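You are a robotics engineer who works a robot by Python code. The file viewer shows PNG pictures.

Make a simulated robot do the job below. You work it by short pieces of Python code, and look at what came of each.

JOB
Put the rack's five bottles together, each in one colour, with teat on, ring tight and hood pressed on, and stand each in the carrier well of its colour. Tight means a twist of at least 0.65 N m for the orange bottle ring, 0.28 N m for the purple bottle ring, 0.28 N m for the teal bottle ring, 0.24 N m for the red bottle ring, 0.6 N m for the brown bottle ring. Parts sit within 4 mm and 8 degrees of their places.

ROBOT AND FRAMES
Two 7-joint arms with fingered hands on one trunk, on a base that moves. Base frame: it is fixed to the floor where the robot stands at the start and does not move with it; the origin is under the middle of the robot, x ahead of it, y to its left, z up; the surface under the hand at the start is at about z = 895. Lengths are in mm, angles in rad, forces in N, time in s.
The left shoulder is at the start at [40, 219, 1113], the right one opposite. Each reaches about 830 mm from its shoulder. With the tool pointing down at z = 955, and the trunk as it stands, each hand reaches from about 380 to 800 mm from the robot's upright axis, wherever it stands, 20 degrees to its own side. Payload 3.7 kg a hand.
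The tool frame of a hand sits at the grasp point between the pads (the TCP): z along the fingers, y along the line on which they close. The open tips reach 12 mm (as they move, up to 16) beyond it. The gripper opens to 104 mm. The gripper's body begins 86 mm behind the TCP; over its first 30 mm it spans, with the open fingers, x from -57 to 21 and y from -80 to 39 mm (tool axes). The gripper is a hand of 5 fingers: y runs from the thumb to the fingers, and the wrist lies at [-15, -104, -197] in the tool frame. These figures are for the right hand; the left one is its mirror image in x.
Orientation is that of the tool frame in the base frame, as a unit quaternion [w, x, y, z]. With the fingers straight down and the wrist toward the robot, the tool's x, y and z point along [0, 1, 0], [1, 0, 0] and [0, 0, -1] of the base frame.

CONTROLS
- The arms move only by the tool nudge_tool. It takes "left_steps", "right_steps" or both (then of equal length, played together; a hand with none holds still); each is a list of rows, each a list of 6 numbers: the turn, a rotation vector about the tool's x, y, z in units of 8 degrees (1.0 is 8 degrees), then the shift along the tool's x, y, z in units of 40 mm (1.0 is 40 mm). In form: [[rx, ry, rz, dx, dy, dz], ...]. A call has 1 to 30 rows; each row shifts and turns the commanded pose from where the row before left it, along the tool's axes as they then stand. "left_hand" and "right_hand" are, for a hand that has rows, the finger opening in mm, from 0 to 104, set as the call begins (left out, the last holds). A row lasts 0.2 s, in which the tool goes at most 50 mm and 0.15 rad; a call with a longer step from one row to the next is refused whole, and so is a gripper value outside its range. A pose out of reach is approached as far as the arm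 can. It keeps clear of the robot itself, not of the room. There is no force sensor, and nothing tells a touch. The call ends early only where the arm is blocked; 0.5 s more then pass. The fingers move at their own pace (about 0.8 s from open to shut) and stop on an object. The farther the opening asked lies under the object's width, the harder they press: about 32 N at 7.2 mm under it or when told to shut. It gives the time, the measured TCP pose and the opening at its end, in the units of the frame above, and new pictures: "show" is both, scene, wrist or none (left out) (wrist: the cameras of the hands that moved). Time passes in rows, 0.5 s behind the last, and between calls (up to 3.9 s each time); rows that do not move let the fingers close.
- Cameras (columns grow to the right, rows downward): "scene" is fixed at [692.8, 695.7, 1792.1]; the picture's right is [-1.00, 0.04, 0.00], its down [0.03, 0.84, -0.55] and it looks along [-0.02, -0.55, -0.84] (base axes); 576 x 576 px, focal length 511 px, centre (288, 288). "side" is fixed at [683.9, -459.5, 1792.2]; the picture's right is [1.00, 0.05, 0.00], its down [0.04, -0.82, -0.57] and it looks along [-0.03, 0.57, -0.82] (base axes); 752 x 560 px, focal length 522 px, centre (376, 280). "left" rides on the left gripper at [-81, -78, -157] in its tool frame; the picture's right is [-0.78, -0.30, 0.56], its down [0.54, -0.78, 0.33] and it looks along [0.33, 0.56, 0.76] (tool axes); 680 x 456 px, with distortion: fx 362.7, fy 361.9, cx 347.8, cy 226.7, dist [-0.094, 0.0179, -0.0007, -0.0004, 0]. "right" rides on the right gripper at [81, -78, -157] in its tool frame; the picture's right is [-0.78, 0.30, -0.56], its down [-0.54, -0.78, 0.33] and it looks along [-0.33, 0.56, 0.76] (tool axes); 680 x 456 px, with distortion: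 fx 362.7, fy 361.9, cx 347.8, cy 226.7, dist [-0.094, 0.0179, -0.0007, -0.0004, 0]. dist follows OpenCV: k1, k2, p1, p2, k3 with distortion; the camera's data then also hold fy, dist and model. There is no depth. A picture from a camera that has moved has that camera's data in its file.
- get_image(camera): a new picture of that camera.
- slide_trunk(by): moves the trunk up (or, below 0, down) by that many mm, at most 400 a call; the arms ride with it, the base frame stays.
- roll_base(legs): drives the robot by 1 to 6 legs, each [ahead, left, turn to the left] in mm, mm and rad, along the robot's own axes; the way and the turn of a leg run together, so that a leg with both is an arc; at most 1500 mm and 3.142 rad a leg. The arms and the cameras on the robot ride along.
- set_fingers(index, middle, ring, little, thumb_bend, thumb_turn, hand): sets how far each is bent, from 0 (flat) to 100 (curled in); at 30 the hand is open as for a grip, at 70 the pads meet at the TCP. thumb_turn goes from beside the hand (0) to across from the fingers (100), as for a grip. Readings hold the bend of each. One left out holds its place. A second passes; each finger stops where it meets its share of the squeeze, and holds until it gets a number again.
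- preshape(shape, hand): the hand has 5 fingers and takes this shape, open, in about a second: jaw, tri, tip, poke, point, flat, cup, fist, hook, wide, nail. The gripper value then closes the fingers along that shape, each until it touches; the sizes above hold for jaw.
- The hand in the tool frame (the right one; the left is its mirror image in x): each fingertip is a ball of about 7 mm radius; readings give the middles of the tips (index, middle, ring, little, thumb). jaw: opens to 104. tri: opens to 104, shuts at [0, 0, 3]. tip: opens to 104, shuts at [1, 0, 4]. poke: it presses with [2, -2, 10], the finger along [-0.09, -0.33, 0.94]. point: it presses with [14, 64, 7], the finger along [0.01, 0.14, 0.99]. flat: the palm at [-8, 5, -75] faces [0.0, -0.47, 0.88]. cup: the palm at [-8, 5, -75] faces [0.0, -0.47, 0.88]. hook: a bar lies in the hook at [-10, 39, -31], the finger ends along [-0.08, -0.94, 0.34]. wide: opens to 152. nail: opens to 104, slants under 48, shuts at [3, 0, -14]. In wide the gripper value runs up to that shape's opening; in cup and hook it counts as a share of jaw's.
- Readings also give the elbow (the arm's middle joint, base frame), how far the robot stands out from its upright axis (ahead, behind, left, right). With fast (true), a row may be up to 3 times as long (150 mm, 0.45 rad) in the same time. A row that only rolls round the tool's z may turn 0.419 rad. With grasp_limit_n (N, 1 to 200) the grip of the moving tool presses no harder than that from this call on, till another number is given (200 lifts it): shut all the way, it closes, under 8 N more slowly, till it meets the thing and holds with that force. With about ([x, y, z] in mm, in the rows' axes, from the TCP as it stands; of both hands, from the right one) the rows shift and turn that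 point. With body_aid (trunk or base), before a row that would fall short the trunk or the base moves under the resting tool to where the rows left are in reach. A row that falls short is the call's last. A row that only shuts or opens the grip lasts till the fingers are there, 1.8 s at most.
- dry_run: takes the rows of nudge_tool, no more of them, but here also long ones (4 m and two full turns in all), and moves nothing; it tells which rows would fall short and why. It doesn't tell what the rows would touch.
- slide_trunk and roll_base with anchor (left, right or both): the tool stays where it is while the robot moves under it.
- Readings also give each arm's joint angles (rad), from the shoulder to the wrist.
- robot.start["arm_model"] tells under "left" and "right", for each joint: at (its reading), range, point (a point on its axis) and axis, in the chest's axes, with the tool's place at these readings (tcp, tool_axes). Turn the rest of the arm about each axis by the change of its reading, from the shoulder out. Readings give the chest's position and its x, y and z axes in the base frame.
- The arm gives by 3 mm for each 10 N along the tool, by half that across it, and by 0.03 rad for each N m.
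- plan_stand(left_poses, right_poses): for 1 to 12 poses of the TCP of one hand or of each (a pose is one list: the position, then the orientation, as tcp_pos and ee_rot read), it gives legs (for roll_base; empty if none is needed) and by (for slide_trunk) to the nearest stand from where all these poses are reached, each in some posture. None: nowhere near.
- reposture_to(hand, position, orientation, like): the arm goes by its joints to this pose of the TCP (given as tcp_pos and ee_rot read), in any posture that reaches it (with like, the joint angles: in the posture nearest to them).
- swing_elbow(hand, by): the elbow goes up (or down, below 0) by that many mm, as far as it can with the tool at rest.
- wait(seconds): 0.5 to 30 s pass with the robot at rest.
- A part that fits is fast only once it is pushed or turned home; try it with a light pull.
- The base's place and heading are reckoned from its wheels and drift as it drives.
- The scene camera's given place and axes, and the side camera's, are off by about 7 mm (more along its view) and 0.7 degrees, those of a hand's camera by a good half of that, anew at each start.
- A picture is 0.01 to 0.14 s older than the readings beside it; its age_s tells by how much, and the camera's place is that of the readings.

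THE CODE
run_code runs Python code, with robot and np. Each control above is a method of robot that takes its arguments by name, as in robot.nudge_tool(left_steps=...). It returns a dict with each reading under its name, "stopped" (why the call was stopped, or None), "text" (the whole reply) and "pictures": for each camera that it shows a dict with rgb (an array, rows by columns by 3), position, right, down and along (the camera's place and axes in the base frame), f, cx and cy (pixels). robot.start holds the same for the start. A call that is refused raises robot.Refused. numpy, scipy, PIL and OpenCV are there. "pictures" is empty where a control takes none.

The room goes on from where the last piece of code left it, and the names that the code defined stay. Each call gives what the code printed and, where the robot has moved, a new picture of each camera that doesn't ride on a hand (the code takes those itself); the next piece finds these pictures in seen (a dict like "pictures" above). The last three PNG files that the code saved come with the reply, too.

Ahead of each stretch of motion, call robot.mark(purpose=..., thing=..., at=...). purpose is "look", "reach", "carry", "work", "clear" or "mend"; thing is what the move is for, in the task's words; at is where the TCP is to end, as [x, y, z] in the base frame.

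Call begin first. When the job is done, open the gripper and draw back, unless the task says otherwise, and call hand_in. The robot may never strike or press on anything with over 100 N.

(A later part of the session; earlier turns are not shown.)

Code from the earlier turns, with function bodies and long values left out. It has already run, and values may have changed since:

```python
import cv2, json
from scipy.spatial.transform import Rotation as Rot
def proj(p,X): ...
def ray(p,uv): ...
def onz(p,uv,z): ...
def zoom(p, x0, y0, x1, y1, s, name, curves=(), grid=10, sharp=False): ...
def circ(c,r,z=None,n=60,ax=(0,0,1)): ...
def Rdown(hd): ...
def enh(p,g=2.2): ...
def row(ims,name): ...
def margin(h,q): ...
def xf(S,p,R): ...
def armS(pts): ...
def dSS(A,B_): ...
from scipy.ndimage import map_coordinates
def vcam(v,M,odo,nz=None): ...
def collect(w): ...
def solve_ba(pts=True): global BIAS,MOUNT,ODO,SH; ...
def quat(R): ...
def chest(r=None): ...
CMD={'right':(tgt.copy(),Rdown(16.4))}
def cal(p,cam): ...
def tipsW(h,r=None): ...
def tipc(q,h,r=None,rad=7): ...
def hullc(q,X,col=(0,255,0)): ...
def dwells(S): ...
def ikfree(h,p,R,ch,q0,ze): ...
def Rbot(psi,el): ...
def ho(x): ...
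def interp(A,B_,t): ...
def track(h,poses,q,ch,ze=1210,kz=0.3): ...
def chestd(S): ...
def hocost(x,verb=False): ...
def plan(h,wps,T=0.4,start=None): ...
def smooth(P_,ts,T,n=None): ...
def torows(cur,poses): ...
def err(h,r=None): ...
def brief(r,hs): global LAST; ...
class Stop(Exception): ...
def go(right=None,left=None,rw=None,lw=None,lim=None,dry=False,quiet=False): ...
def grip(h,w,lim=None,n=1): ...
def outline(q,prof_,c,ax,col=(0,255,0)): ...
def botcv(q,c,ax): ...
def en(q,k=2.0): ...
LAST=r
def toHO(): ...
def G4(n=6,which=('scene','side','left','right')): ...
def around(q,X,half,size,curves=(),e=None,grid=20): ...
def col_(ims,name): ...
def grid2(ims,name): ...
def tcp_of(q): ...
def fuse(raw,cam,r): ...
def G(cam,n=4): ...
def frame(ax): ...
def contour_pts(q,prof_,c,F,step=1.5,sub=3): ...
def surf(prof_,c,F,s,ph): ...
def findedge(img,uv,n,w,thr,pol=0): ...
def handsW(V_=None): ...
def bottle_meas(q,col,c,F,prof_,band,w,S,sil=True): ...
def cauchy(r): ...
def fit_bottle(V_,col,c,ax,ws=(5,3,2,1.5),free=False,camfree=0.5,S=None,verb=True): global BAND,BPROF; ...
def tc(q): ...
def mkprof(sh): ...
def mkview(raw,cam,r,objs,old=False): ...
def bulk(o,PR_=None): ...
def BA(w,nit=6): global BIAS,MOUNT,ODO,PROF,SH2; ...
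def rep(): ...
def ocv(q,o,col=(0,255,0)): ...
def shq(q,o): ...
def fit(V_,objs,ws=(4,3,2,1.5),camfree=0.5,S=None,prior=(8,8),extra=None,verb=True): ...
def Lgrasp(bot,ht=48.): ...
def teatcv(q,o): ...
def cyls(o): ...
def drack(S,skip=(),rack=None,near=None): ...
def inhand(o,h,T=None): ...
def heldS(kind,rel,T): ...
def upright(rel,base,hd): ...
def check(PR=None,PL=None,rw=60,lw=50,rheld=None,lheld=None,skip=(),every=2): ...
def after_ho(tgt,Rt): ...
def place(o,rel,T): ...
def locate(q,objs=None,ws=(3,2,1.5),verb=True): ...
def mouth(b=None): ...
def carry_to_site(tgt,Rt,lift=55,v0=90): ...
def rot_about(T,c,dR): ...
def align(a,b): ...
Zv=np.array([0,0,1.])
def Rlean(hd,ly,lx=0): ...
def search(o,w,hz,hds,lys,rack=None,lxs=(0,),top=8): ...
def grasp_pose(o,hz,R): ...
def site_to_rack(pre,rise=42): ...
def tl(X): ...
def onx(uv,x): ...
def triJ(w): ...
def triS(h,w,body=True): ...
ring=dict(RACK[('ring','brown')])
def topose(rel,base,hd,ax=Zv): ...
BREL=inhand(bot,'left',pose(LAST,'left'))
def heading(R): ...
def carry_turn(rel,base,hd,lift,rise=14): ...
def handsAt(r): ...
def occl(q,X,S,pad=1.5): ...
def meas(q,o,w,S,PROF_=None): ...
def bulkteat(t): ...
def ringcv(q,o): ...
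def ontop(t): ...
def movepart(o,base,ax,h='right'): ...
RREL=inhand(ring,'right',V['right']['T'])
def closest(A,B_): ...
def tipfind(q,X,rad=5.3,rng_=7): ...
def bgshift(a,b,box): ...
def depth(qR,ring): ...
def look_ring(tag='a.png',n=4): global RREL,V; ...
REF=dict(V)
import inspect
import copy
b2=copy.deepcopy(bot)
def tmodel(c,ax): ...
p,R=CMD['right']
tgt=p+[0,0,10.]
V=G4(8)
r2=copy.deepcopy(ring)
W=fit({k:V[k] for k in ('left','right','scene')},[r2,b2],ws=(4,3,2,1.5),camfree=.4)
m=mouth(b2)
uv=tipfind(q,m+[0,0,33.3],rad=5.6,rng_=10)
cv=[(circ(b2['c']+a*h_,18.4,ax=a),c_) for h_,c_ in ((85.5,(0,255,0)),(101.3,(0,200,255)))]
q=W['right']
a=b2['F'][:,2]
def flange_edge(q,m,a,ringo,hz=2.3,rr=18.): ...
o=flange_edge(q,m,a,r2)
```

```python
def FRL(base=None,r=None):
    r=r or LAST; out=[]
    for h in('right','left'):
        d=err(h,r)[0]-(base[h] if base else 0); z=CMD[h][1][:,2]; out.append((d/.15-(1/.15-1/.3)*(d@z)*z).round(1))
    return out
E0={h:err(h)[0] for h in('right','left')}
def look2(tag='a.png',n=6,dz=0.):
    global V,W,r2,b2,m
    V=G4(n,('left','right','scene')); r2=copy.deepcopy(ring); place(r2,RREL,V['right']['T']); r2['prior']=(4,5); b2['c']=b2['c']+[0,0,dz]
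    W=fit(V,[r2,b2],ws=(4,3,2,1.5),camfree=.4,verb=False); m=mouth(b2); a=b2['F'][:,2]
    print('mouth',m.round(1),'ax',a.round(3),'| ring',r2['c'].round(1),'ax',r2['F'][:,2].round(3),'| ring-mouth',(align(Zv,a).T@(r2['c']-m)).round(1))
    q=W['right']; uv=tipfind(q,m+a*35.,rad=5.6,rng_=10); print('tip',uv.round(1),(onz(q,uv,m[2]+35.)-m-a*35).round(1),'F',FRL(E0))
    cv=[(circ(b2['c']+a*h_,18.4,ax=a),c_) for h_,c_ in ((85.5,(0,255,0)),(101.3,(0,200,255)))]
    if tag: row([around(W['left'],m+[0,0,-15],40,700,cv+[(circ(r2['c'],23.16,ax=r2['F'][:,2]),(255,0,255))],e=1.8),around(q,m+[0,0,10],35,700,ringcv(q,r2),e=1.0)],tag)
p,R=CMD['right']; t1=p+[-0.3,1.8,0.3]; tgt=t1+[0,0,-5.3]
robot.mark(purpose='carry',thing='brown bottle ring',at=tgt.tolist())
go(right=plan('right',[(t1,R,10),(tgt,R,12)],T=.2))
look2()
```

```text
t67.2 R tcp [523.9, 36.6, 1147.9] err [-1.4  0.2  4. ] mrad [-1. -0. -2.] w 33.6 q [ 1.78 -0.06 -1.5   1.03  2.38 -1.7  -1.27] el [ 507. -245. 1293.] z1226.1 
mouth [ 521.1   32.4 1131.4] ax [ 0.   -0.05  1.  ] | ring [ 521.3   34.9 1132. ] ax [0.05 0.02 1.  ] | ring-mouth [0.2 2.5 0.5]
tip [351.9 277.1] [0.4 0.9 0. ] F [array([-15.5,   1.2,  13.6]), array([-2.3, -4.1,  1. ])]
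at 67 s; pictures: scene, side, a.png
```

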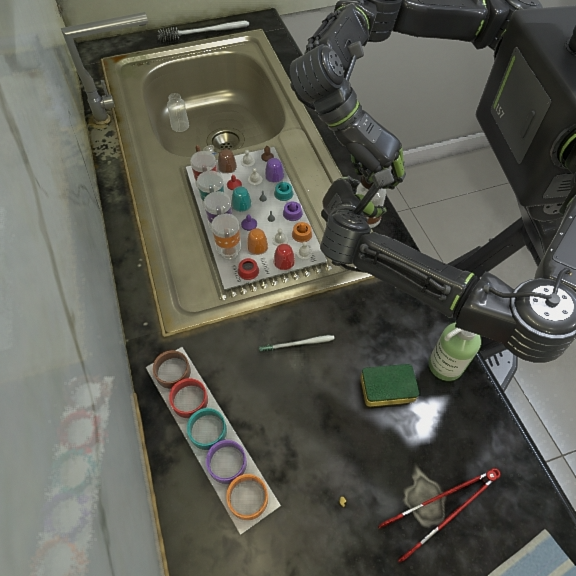

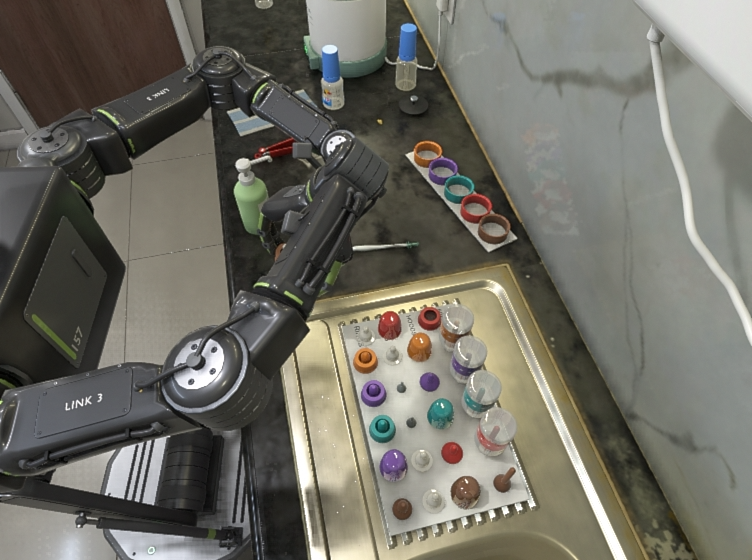

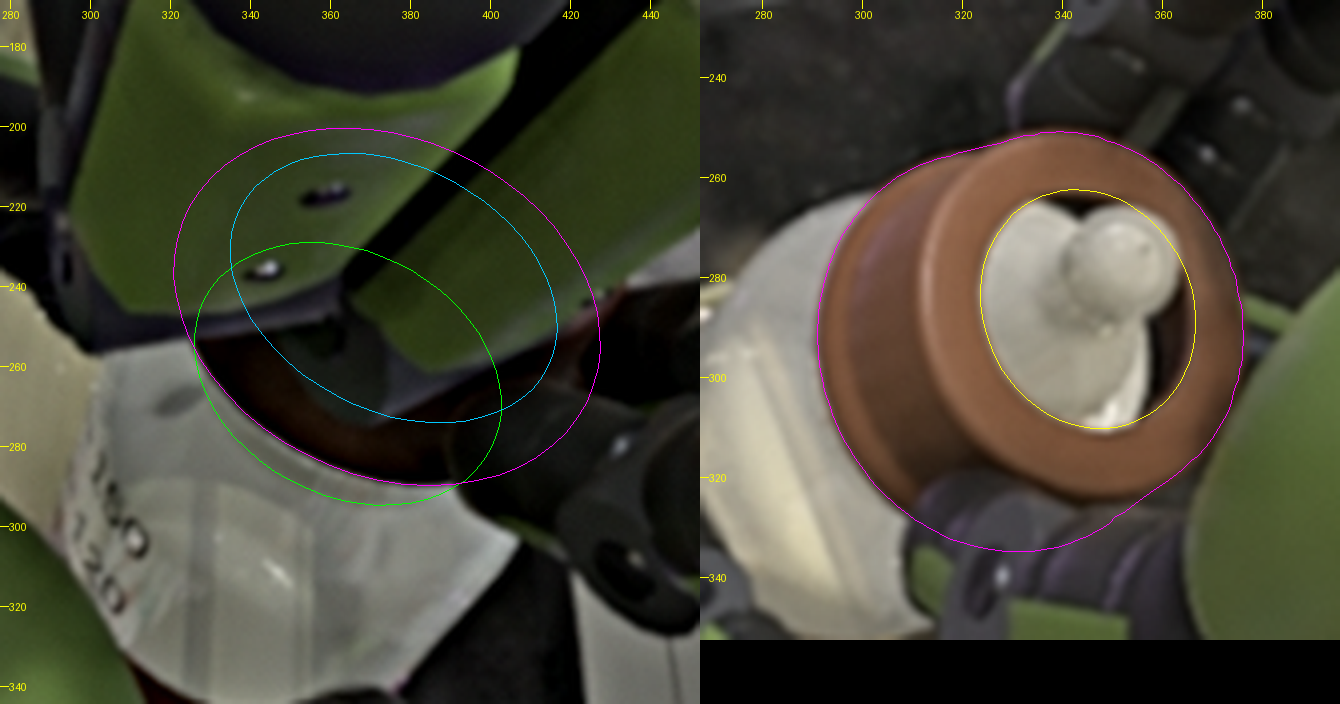

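```python
row([zoom(enh(REF['left'],1.5),270,200,440,400,4,None,[],grid=20),zoom(enh(V['left'],1.5),270,200,440,400,4,None,ocv(W['left'],b2),grid=20)],'a.png')
row([around(W['right'],m+[0,0,-40],70,800,ocv(W['right'],b2)+ringcv(W['right'],r2),e=1.0),around(W['scene'],m+[0,0,-40],70,800,ocv(W['scene'],b2),e=1.0)],'b.png')
print(LAST['left_fingertips'],LAST['left_bend'],LAST['left_grip_width'],err('left'))
print(inhand(b2,'left',V['left']['T']),BREL)
```

```text
[[-8.9, 30.5, 4.1], [9.2, 29.8, 4.9], [25.3, -4.1, -64.7], [37.0, -5.0, -70.8], [-2.2, -31.6, 4.0]] [51.0, 51.0, 100.0, 100.0, 55.0, 99.0] 41.4 (array([-0.02,  0.18,  0.71]), array([ 0., -0.,  0.]))
(array([37.43, -1.99, 31.78]), array([[ 0.08,  0.6 , -0.8 ],
       [ 1.  , -0.08,  0.04],
       [-0.04, -0.8 , -0.6 ]])) (array([37.01,  0.82, 32.46]), array([[ 0.05,  0.62, -0.78],
       [ 1.  , -0.08, -0.01],
       [-0.07, -0.78, -0.63]]))
at 67 s; pictures: a.png, b.png
```

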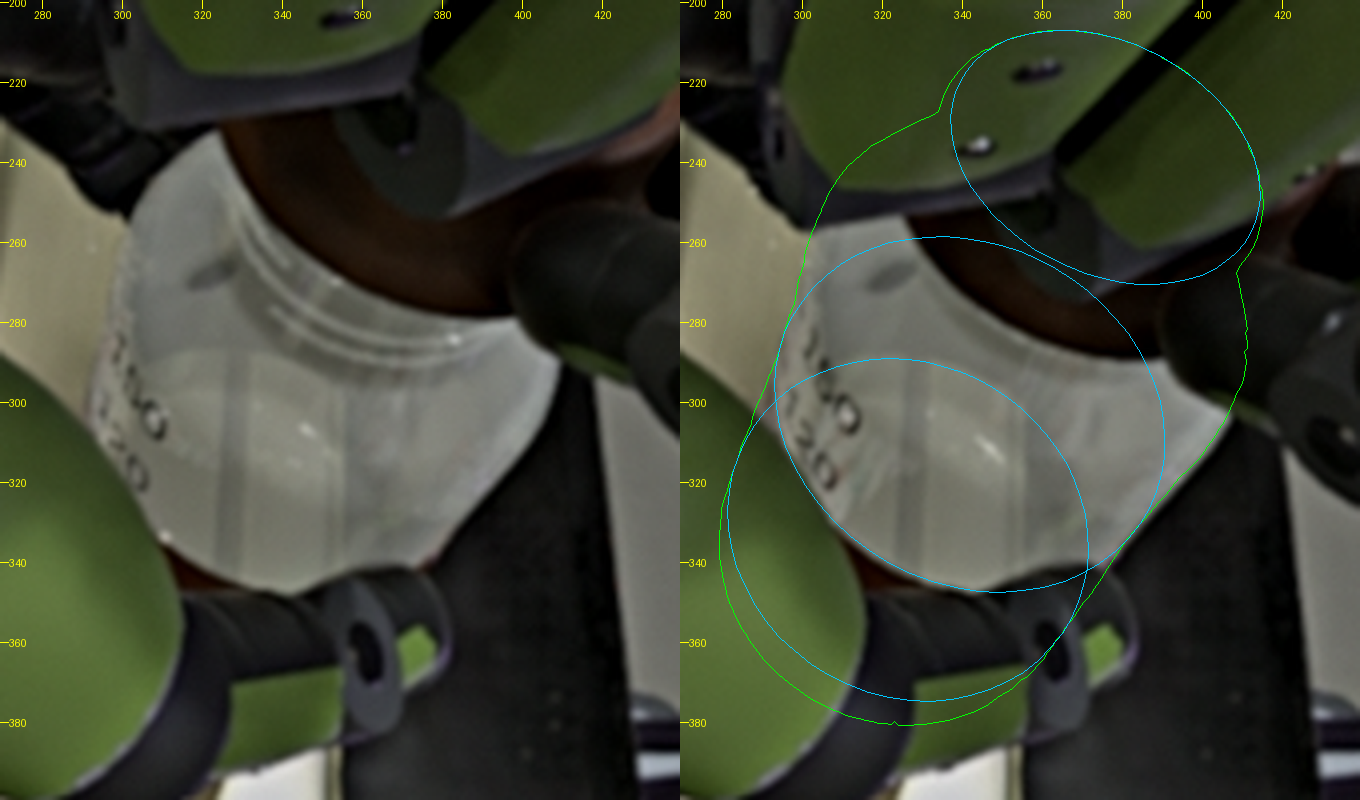

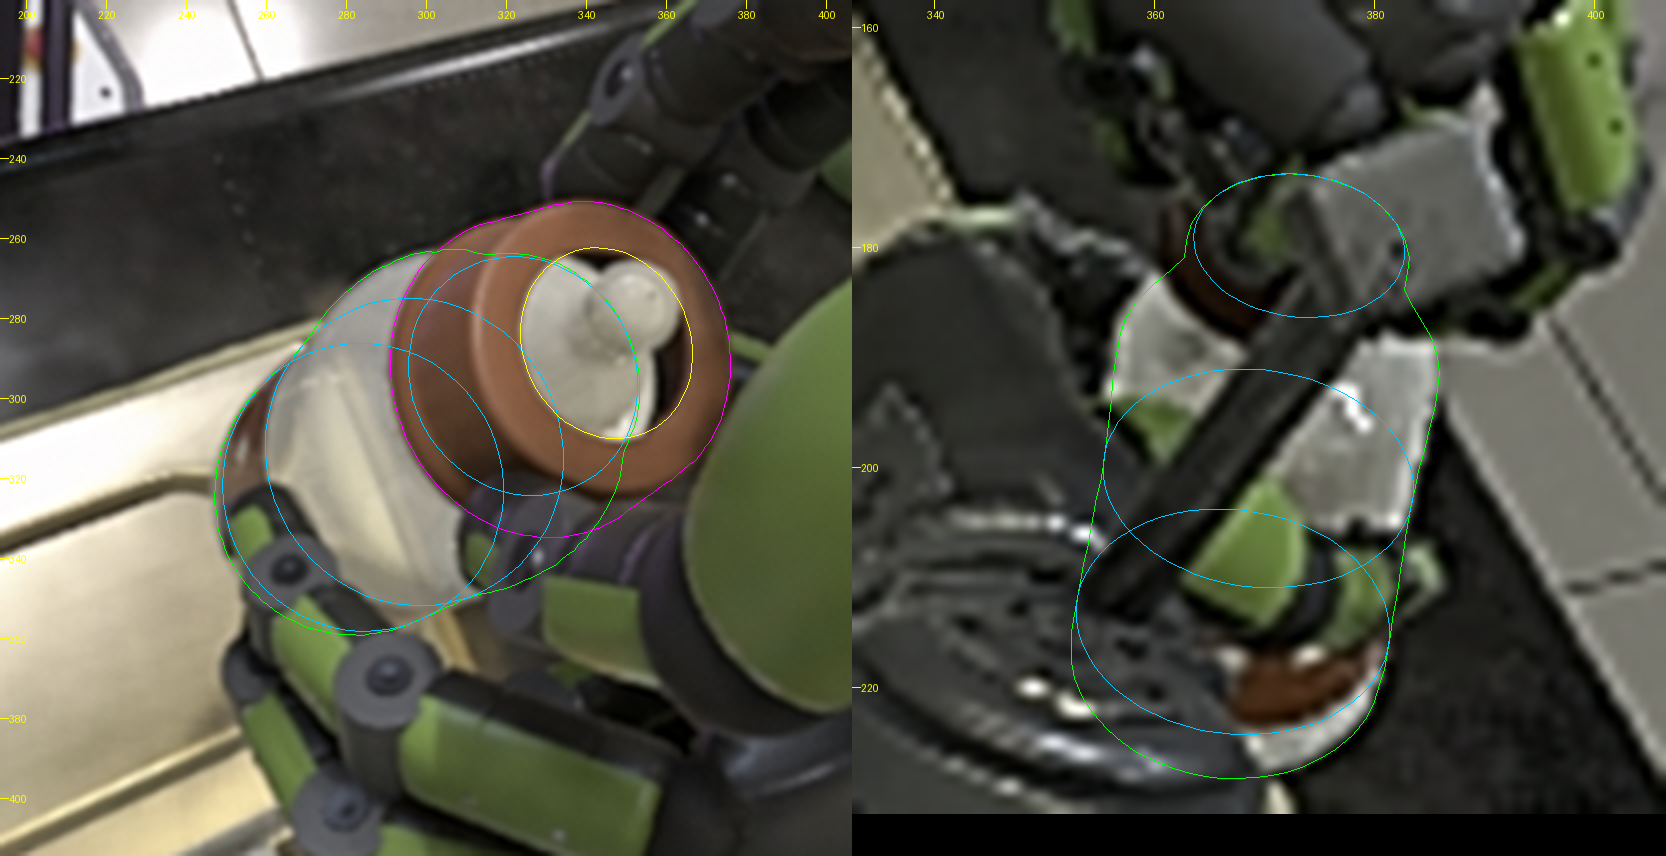

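```python
p,R=CMD['right']; t1=p+[-1.5,-1.0,4.]; tgt=t1+[0,0,-6.]
robot.mark(purpose='carry',thing='brown bottle ring',at=tgt.tolist())
go(right=plan('right',[(t1,R,12),(tgt,R,12)],T=.2))
look2()
```

```text
t68.5 R tcp [523.7, 36.1, 1144.8] err [-0.1  0.7  2.9] mrad [ 1. -3.  1.] w 34.4 q [ 1.78 -0.05 -1.5   1.04  2.38 -1.7  -1.26] el [ 510. -247. 1293.] z1226.1 
mouth [ 522.1   33.2 1130.5] ax [ 0.01 -0.04  1.  ] | ring [ 521.1   35.4 1130.1] ax [0.03 0.04 1.  ] | ring-mouth [-1.   2.2 -0.5]
tip [356.1 278.7] [0.  1.1 0. ] F [array([-6.6,  4.9,  9.4]), array([  1.3,  -4.1, -10.1])]
at 69 s; pictures: scene, side, a.png
```

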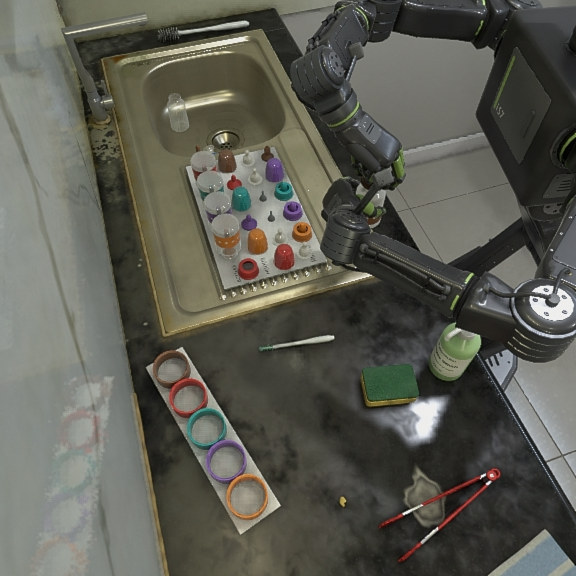

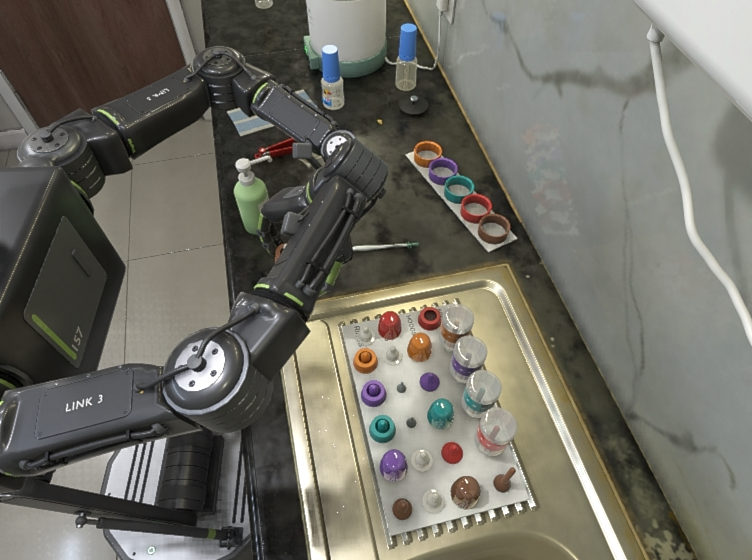

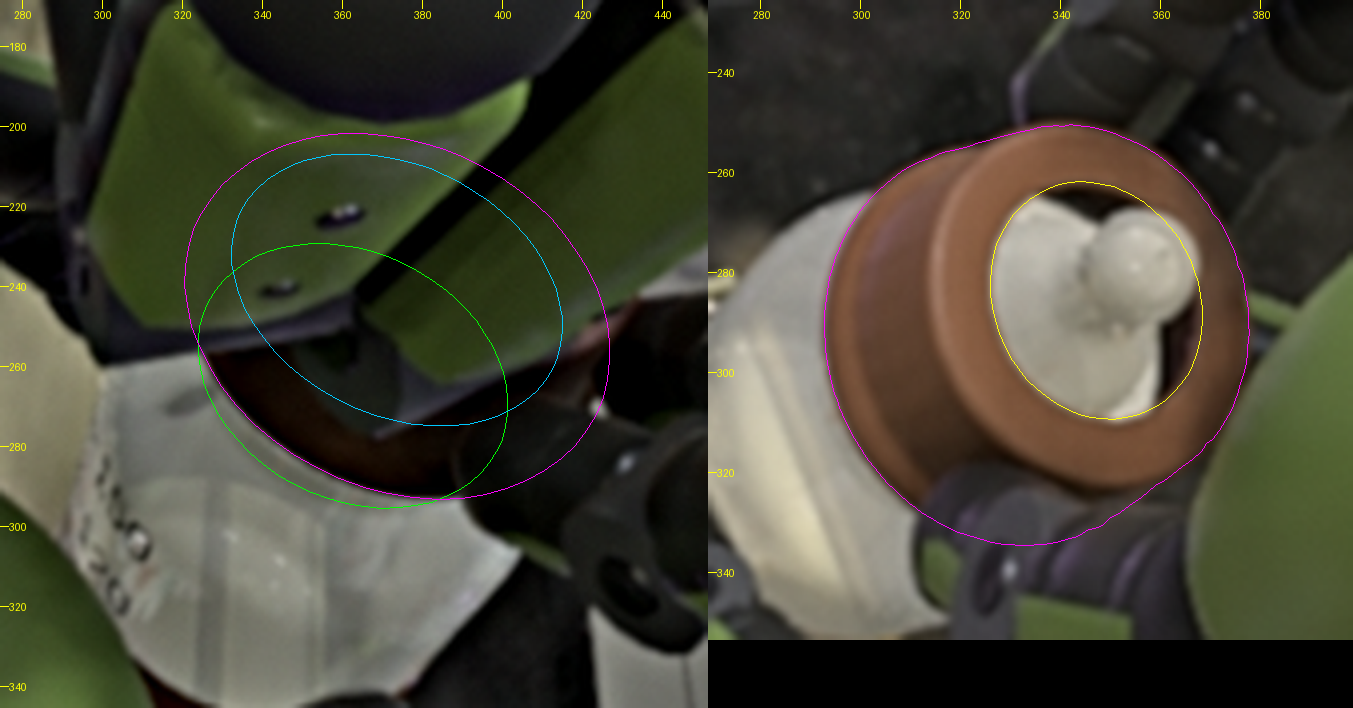

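```python
def twist(T,c,deg,shift=(0,0,0),ax=Zv,step=7.,ease=True):
    n=max(1,int(np.ceil(abs(deg)/step)))+(1 if ease else 0); out=[]
    w=np.ones(n)
    if ease and n>2: w[0]=w[-1]=.5
    for s in np.cumsum(w)/w.sum():
        p,R=rot_about(T,c,Rot.from_rotvec(np.array(ax)*np.radians(deg*s)).as_matrix()); out.append((p+np.array(shift)*s,R))
    return out
p,R=CMD['right']; c=p+R@RREL[0]; print(c)
PR=twist(CMD['right'],c,-24,(1.2,-2.8,0),step=6)
robot.mark(purpose='work',thing='brown bottle ring',at=PR[-1][0].tolist())
go(right=PR)
look2()
```

```text
[ 522.55   33.66 1126.  ]
t69.8 R tcp [525.9, 33.1, 1142.8] err [0.3 1.2 0.9] mrad [ 2. -0.  2.] w 34.4 q [ 1.79  0.13 -1.52  1.3   2.34 -1.39 -0.88] el [ 516. -303. 1298.] z1227.7 
mouth [ 523.4   31.2 1132.4] ax [ 0.02 -0.07  1.  ] | ring [ 523.2   33.2 1128.3] ax [ 0.01 -0.    1.  ] | ring-mouth [-0.1  1.7 -4.3]
tip [363.1 278.1] [0.2 2.1 0.1] F [array([-3.5,  8.9,  2.5]), array([ -0.4, -13.9,   2.9])]
at 70 s; pictures: scene, side, a.png
```

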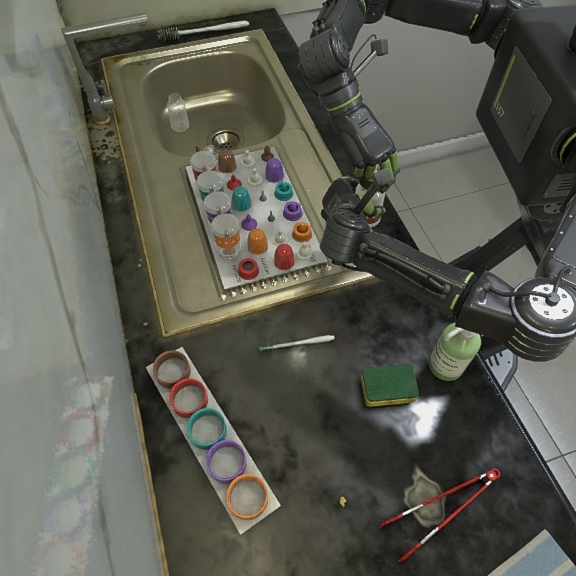

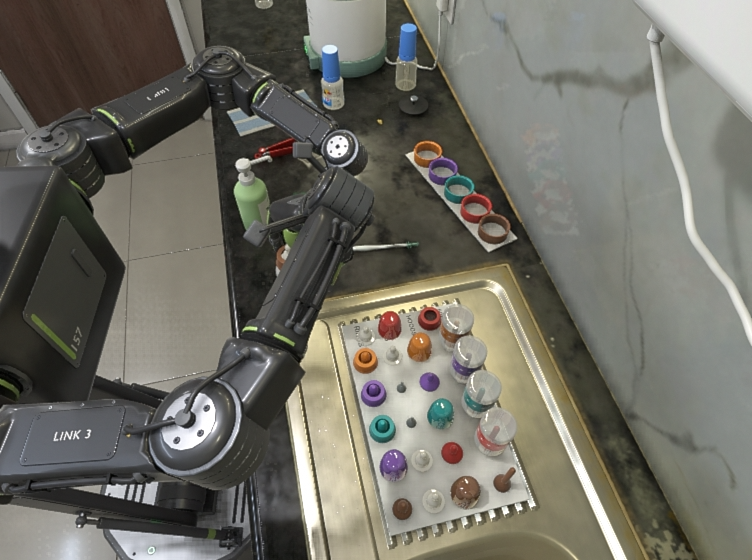

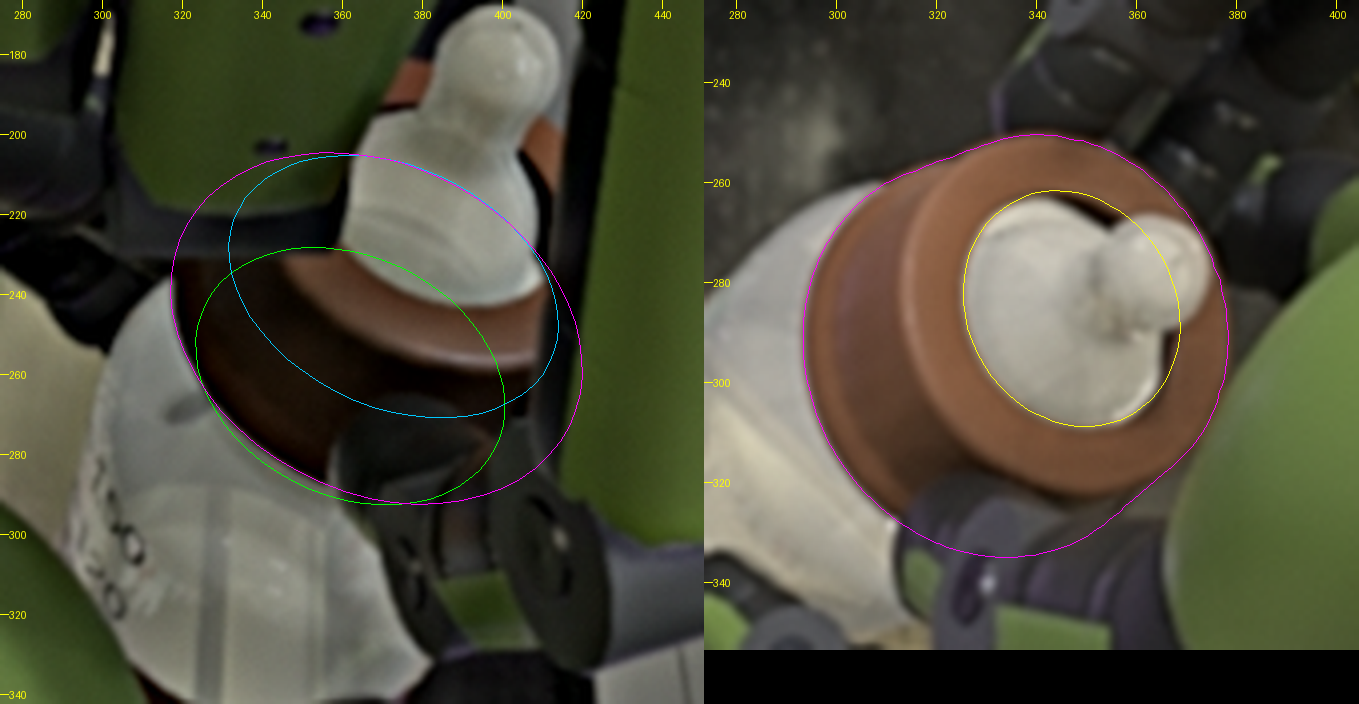

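```python
def tiptri(W,X0):
    uvs=[tipfind(W[k],X0,rad=5.6,rng_=12) for k in('left','right')]
    A=np.zeros((3,3));b=np.zeros(3)
    for k,uv in zip(('left','right'),uvs):
        d=ray(W[k],uv); d=d/np.linalg.norm(d); M=np.eye(3)-np.outer(d,d); A+=M; b+=M@W[k]['position']
    X=np.linalg.solve(A,b); return X,[(proj(W[k],X)[0]-uv).round(1) for k,uv in zip(('left','right'),uvs)]
X,e=tiptri(W,m+b2['F'][:,2]*34); print('tip',X,e,'tip-mouth',X-m,'tip-ring',X-r2['c'])
p,R=CMD['right']; tgt=p+[0.2,2.2,-7.]
robot.mark(purpose='work',thing='brown bottle ring',at=tgt.tolist())
go(right=plan('right',[(p+[.1,1.8,-2],R,12),(tgt,R,12)],T=.2))
look2()
X,e=tiptri(W,m+b2['F'][:,2]*34); print('tip',X,e,'tip-mouth',X-m,'tip-ring',X-r2['c'])
```

```text
tip [ 524.36   32.57 1164.88] [array([-0.1, -0. ]), array([-0., -0.])] tip-mouth [ 0.95  1.36 32.5 ] tip-ring [ 1.19 -0.62 36.63]
t71.1 R tcp [526.2, 34.0, 1135.6] err [ 0.4 -0.1  0.7] mrad [4. 0. 4.] w 34.4 q [ 1.77  0.12 -1.52  1.29  2.33 -1.38 -0.89] el [ 518. -303. 1292.] z1227.7 
mouth [ 523.3   31.6 1131.3] ax [ 0.03 -0.05  1.  ] | ring [ 522.7   34.6 1121.3] ax [ 0.03 -0.01  1.  ] | ring-mouth [ -0.3   2.4 -10.2]
tip [372.2 271.9] [-0.7  4.5  0.1] F [array([-2.7,  0.3,  2.2]), array([ -0.1, -13. ,   1.2])]
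tip [ 524.01   35.32 1165.24] [array([0.6, 0.2]), array([0.2, 0.4])] tip-mouth [ 0.67  3.69 33.89] tip-ring [ 1.28  0.75 43.97]
at 71 s; pictures: scene, side, a.png
```

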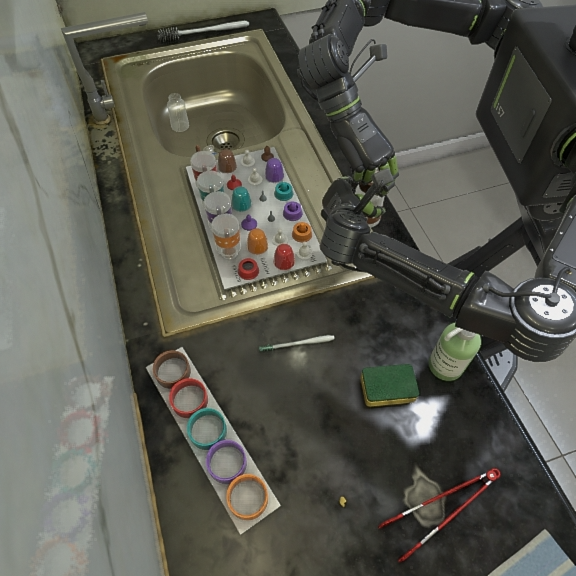

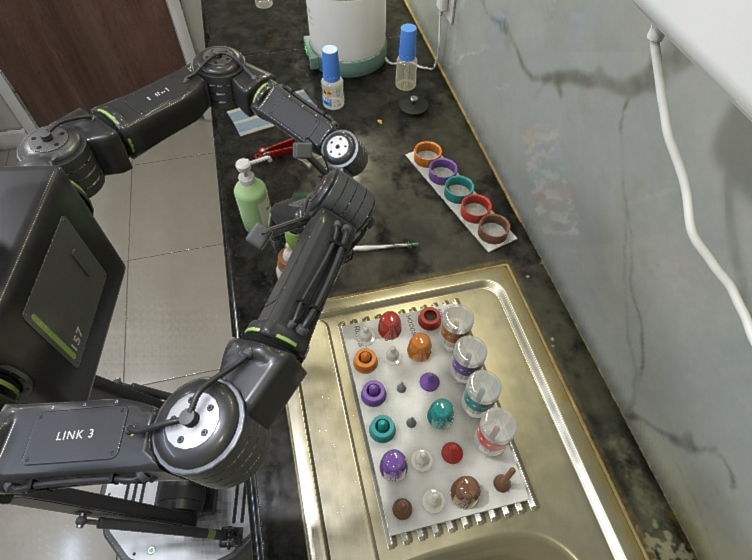

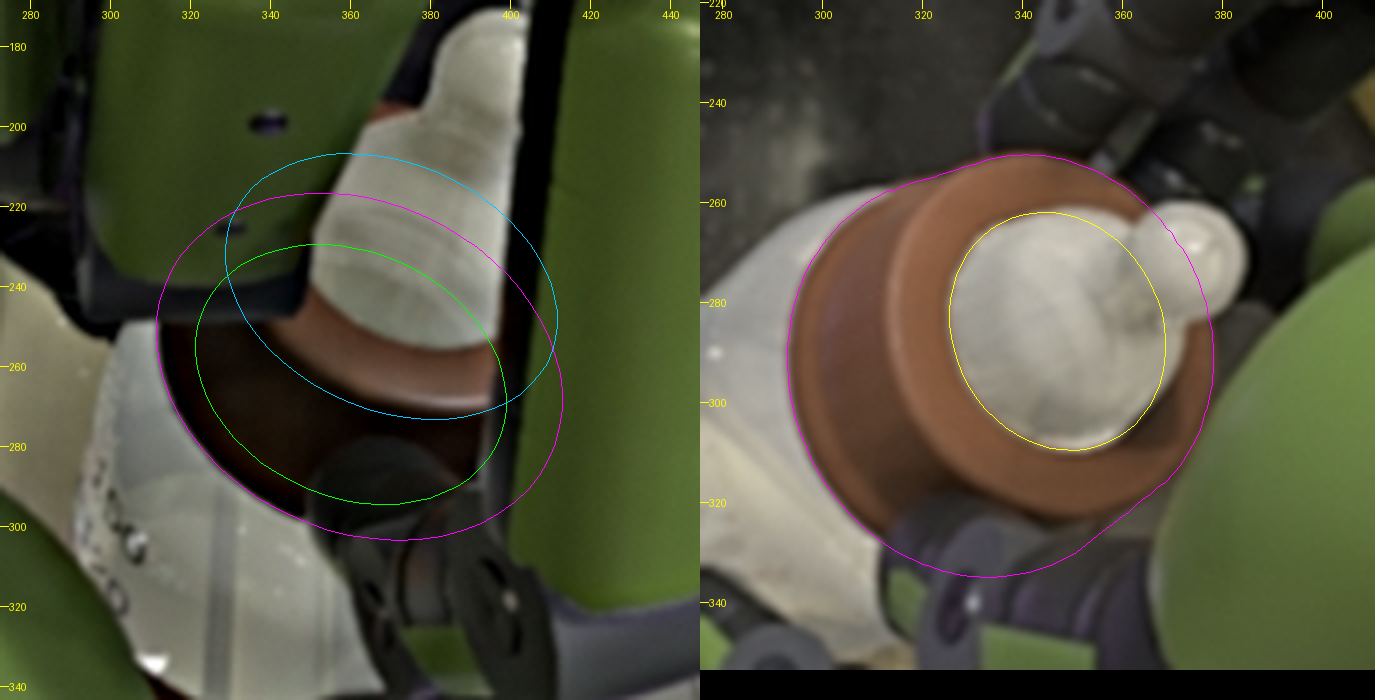

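```python
p,R=CMD['right']; tgt=p+[0,0,-5.]
robot.mark(purpose='work',thing='brown bottle ring',at=tgt.tolist())
go(right=plan('right',[(tgt,R,12)],T=.2))
V0=V
look2()
X,e=tiptri(W,np.array([524,35.3,1164.])); print('tip',X,e,'tip-mouth',X-m,'tip-ring',X-r2['c'])
print(bgshift(V0['left'],V['left'],(0,0,200,140)),bgshift(V0['left'],V['left'],(290,300,340,345)))
```

```text
t72.3 R tcp [526.2, 35.5, 1134.4] err [0.4 1.4 4.5] mrad [ 4. -2.  0.] w 34.5 q [ 1.79  0.12 -1.55  1.29  2.35 -1.37 -0.9 ] el [ 515. -298. 1293.] z1225.8 
mouth [ 523.8   32.7 1129.8] ax [ 0.03 -0.04  1.  ] | ring [ 523.4   35.5 1119.8] ax [0.02 0.01 1.  ] | ring-mouth [ -0.    2.4 -10.1]
tip [373.3 271.2] [-0.3  5.   0.1] F [array([-4.1,  9.2, 14.7]), array([ -3.4, -10.3,  -2.2])]
tip [ 526.75   36.07 1165.16] [array([5.5, 2.4]), array([2.1, 3.9])] tip-mouth [ 2.93  3.34 35.36] tip-ring [ 3.32  0.54 45.38]
[-1.2  -1.41  0.98] [-0.99  0.31  0.99]
at 72 s; pictures: scene, side, a.png
```

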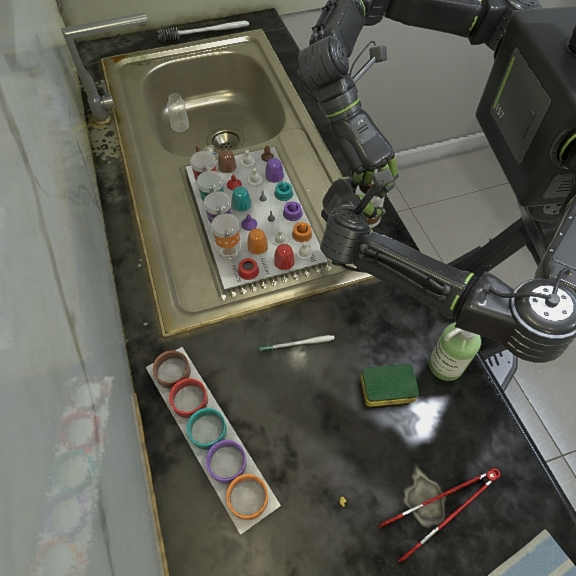

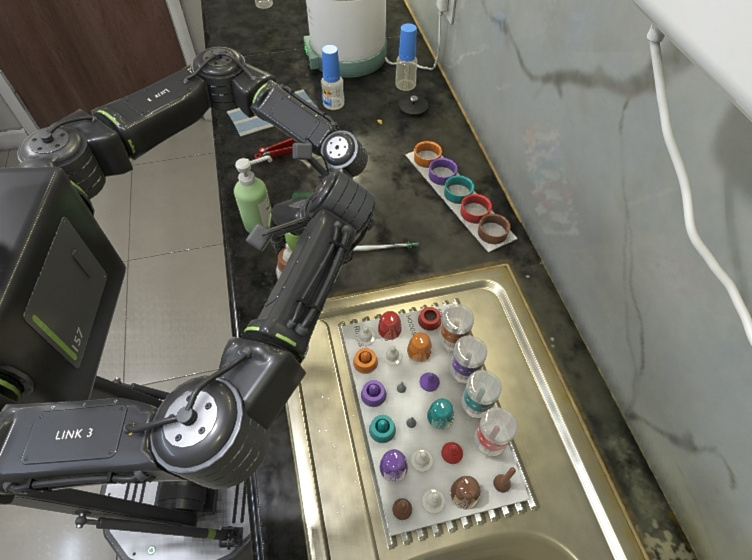

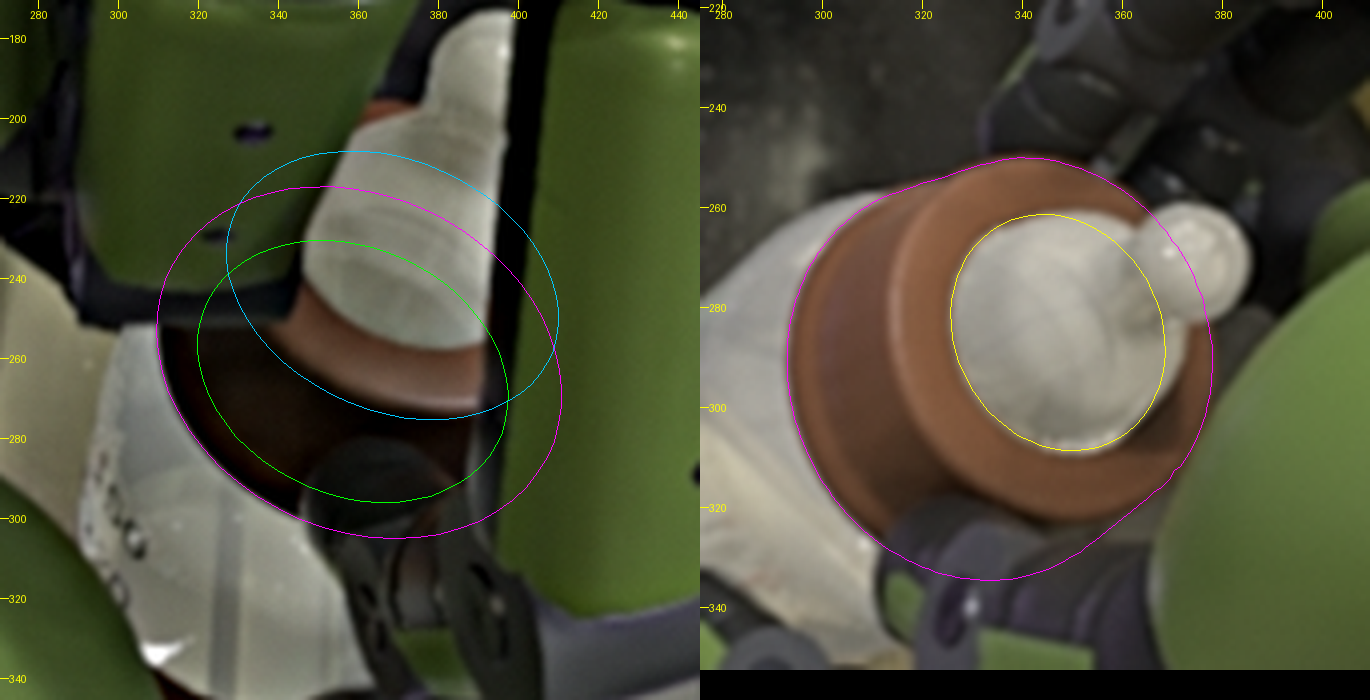

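```python
p,R=CMD['right']; c=p+R@RREL[0]; print(c,heading(R),R@RREL[1][:,2], inhand(r2,'right',V['right']['T'])[0])
PR=twist(CMD['right'],c,-60,(0,0,0),step=6)
SLh=xf(triS('left',54),*CMD['left'])
print([(round(heading(R_)),round(dSS(xf(triS('right',42),p_+[0,0,2],R_),SLh),1)) for p_,R_ in PR])
go(right=PR,dry=True)
```

```text
[ 523.95   33.06 1114.  ] 125.95292970711034 [ 0.   -0.01  1.  ] [ 0.44  1.54 14.74]
[(123, np.float64(5.4)), (117, np.float64(5.3)), (111, np.float64(4.7)), (105, np.float64(5.4)), (99, np.float64(7.3)), (93, np.float64(6.8)), (87, np.float64(6.5)), (81, np.float64(6.0)), (75, np.float64(4.8)), (69, np.float64(2.0)), (66, np.float64(0.3))]
every row is in reach
right fingertips at the last pose, as now bent (base frame): [[528.0, 60.0, 1128.0], [544.0, 52.0, 1125.0], [555.0, 15.0, 1192.0], [566.0, 8.0, 1196.0], [515.0, 10.0, 1127.0]]
at 72 s; pictures: scene, side
```

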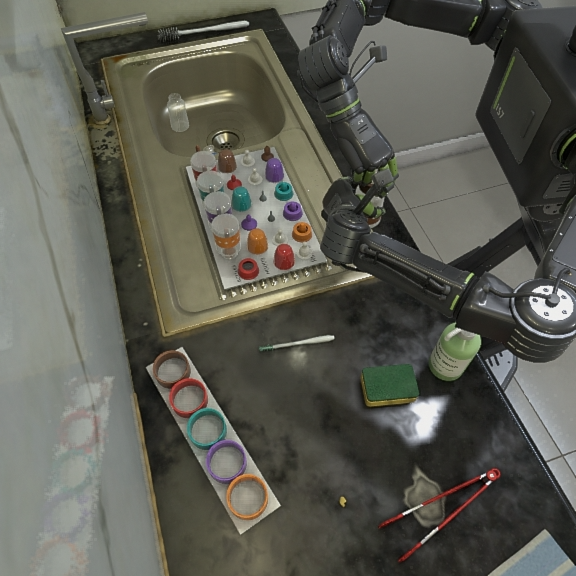

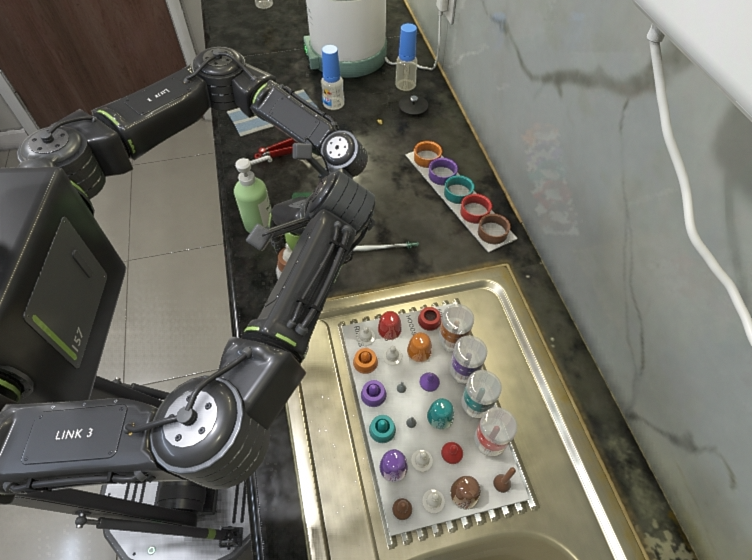

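```python
PR=twist(CMD['right'],np.array([523.6,34.0,1114]),-48,(0,0,0),step=7)
robot.mark(purpose='work',thing='brown bottle ring',at=PR[-1][0].tolist())
V0=V
go(right=PR)
look2()
X,e=tiptri(W,np.array([524,35.3,1164.])); print('tip',X,e,'tip-mouth',X-m,'tip-ring',X-r2['c'])
print(bgshift(V0['left'],V['left'],(0,0,200,140)),bgshift(V0['left'],V['left'],(290,300,340,345)))
brief(LAST,['left'])
```

```text
t74.3 R tcp [526.6, 33.3, 1134.2] err [1.5 0.9 4.3] mrad [ 8. -2. -3.] w 34.5 q [ 2.04  0.32 -1.81  1.76  2.07 -0.75  0.1 ] el [ 486. -368. 1366.] z1228.8 
mouth [ 523.9   34.3 1130.7] ax [ 0.03 -0.01  1.  ] | ring [ 523.9   35.  1119.6] ax [ 0.02 -0.03  1.  ] | ring-mouth [  0.4   0.5 -11. ]
tip [373.7 270.4] [-0.3  0.2  0. ] F [array([ 2.7,  7.2, 14. ]), array([ -2.1, -10.1,  -2.2])]
tip [ 524.44   33.24 1167.38] [array([1. , 1.2]), array([1.1, 0.5])] tip-mouth [ 0.59 -1.09 36.72] tip-ring [ 0.52 -1.73 47.76]
[-0.6   0.22  0.93] [3.35 2.14 0.75]
t74.3 L tcp [523.0, 35.6, 1079.0] err [-0.4 -1.  -0.2] mrad [ 2.  2. -1.] w 41.7 q [ 1.52  0.89 -1.61  1.66  2.55 -1.12 -0.26] el [ 350.  377. 1217.] z1228.8
at 74 s; pictures: scene, side, a.png
```

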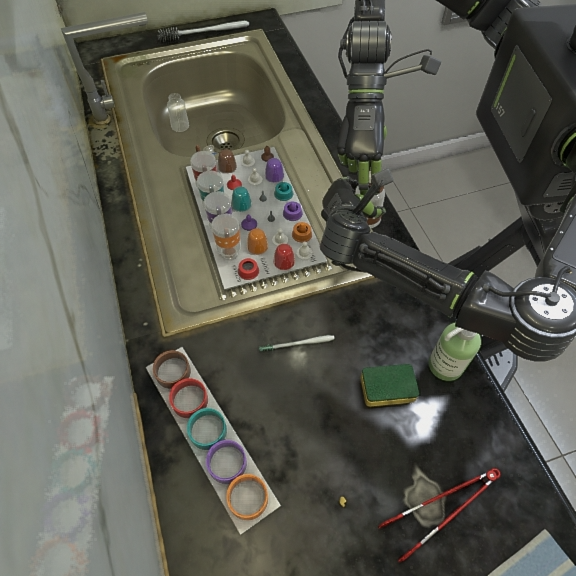

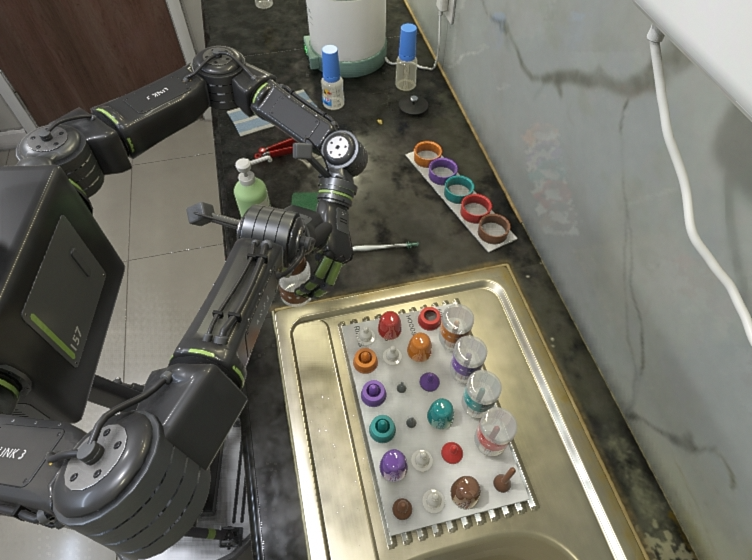

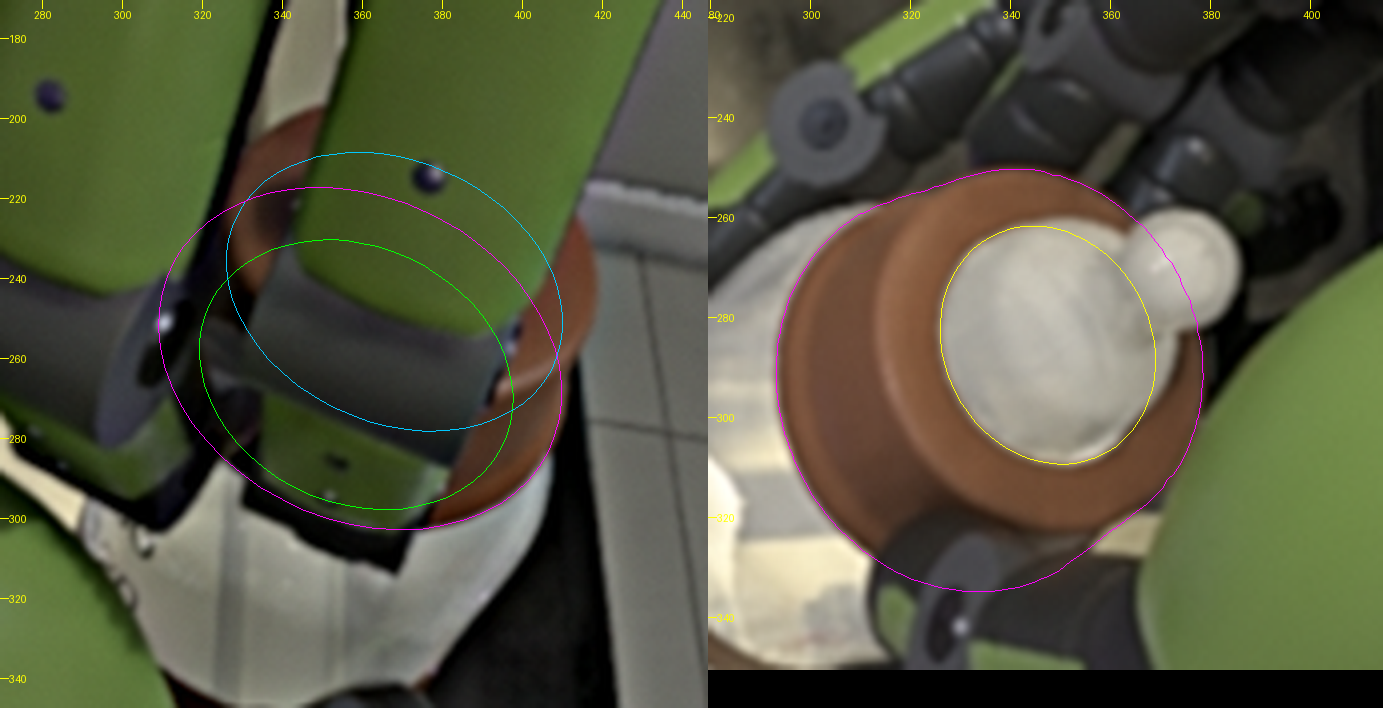

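```python
AX=np.array([523.6,34.6,1119.3])
def ringT(hd,base,ly=0.,lx=0.,hz=10.3):
    R=Rlean(hd,ly,lx); return np.array(base)+[0,0,hz]-R@np.array([0.3,0.1,3.6]),R
SLh=xf(triS('left',54),*CMD['left']); qR=np.array(LAST['right_joint angles']); ch=chest()
ptL=track('left',[CMD['left']],np.array(LAST['left_joint angles']),ch,kz=0)[2]; SLa=np.vstack([SLh,armS(ptL)[-9:]])
print('now',Rot.from_matrix(Rdown(heading(CMD['right'][1])).T@CMD['right'][1]).as_euler('yxz',degrees=True))
for ly,lx in ((0,0),(4,0),(9,0),(-5,0),(0,6),(0,-6)):
    hs=list(range(50,181,10)); Ts=[ringT(h_,AX-[0,0,3],ly,lx) for h_ in hs]
    out=[];q_=qR
    for h_,T in list(zip(hs,Ts)):
        Q,e,pt=track('right',[T],q_,ch,kz=0); q_=Q[-1]
        out.append(f"{h_}:{dSS(xf(triS('right',42),*T),SLa):.0f}/{dSS(xf(triS('right',53),*T),SLa):.0f}/m{margin('right',q_)*100:.0f}"+('!' if e>1 else ''))
    print(ly,lx,' '.join(out))
print(LAST["right joints allow a turn about the tool's z of"])
```

```text
now [7.65 0.02 0.  ]
0 0 50:-3/-6/m43 60:0/-1/m49 70:5/2/m57 80:5/2/m67 90:6/4/m69 100:10/7/m69 110:12/10/m64 120:13/12/m58 130:11/9/m55 140:8/5/m51 150:5/1/m45 160:4/-1/m35 170:1/-3/m23 180:0/-3/m11
4 0 50:-4/-7/m44 60:-1/-3/m52 70:4/2/m61 80:5/1/m70 90:6/3/m70 100:8/6/m66 110:7/7/m60 120:8/8/m56 130:10/9/m53 140:8/5/m47 150:5/1/m40 160:3/-1/m28 170:1/-3/m16 180:0/-3/m5!
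9 0 50:-5/-8/m46 60:-3/-4/m56 70:2/0/m67 80:4/1/m71 90:5/2/m67 100:4/4/m61 110:2/2/m56 120:3/3/m53 130:4/4/m48 140:7/5/m41 150:5/1/m31 160:3/-1/m18 170:1/-3/m7 180:0/-3/m5!
-5 0 50:-2/-5/m41 60:2/-0/m45 70:6/3/m52 80:6/3/m60 90:7/5/m68 100:11/8/m70 110:14/11/m68 120:14/13/m62 130:11/9/m57 140:8/5/m54 150:5/1/m51 160:4/-1/m44 170:2/-2/m31 180:1/-3/m19
0 6 50:-7/-9/m49 60:-2/-4/m55 70:2/-1/m59 80:2/-1/m62 90:3/0/m63 100:6/4/m62 110:10/8/m60 120:11/10/m57 130:13/11/m53 140:10/7/m48 150:7/3/m43 160:5/1/m38 170:4/-1/m28 180:4/-0/m18
0 -6 50:0/-3/m23 60:3/0/m24 70:8/6/m44 80:9/6/m60 90:10/7/m70 100:13/10/m67 110:13/13/m60 120:12/10/m54 130:9/6/m49 140:7/3/m46 150:4/-0/m45 160:1/-3/m31 170:-1/-5/m17 180:-3/-6/m5!
[1.571, -1.92]
at 74 s; pictures: none, as the robot has not moved
```

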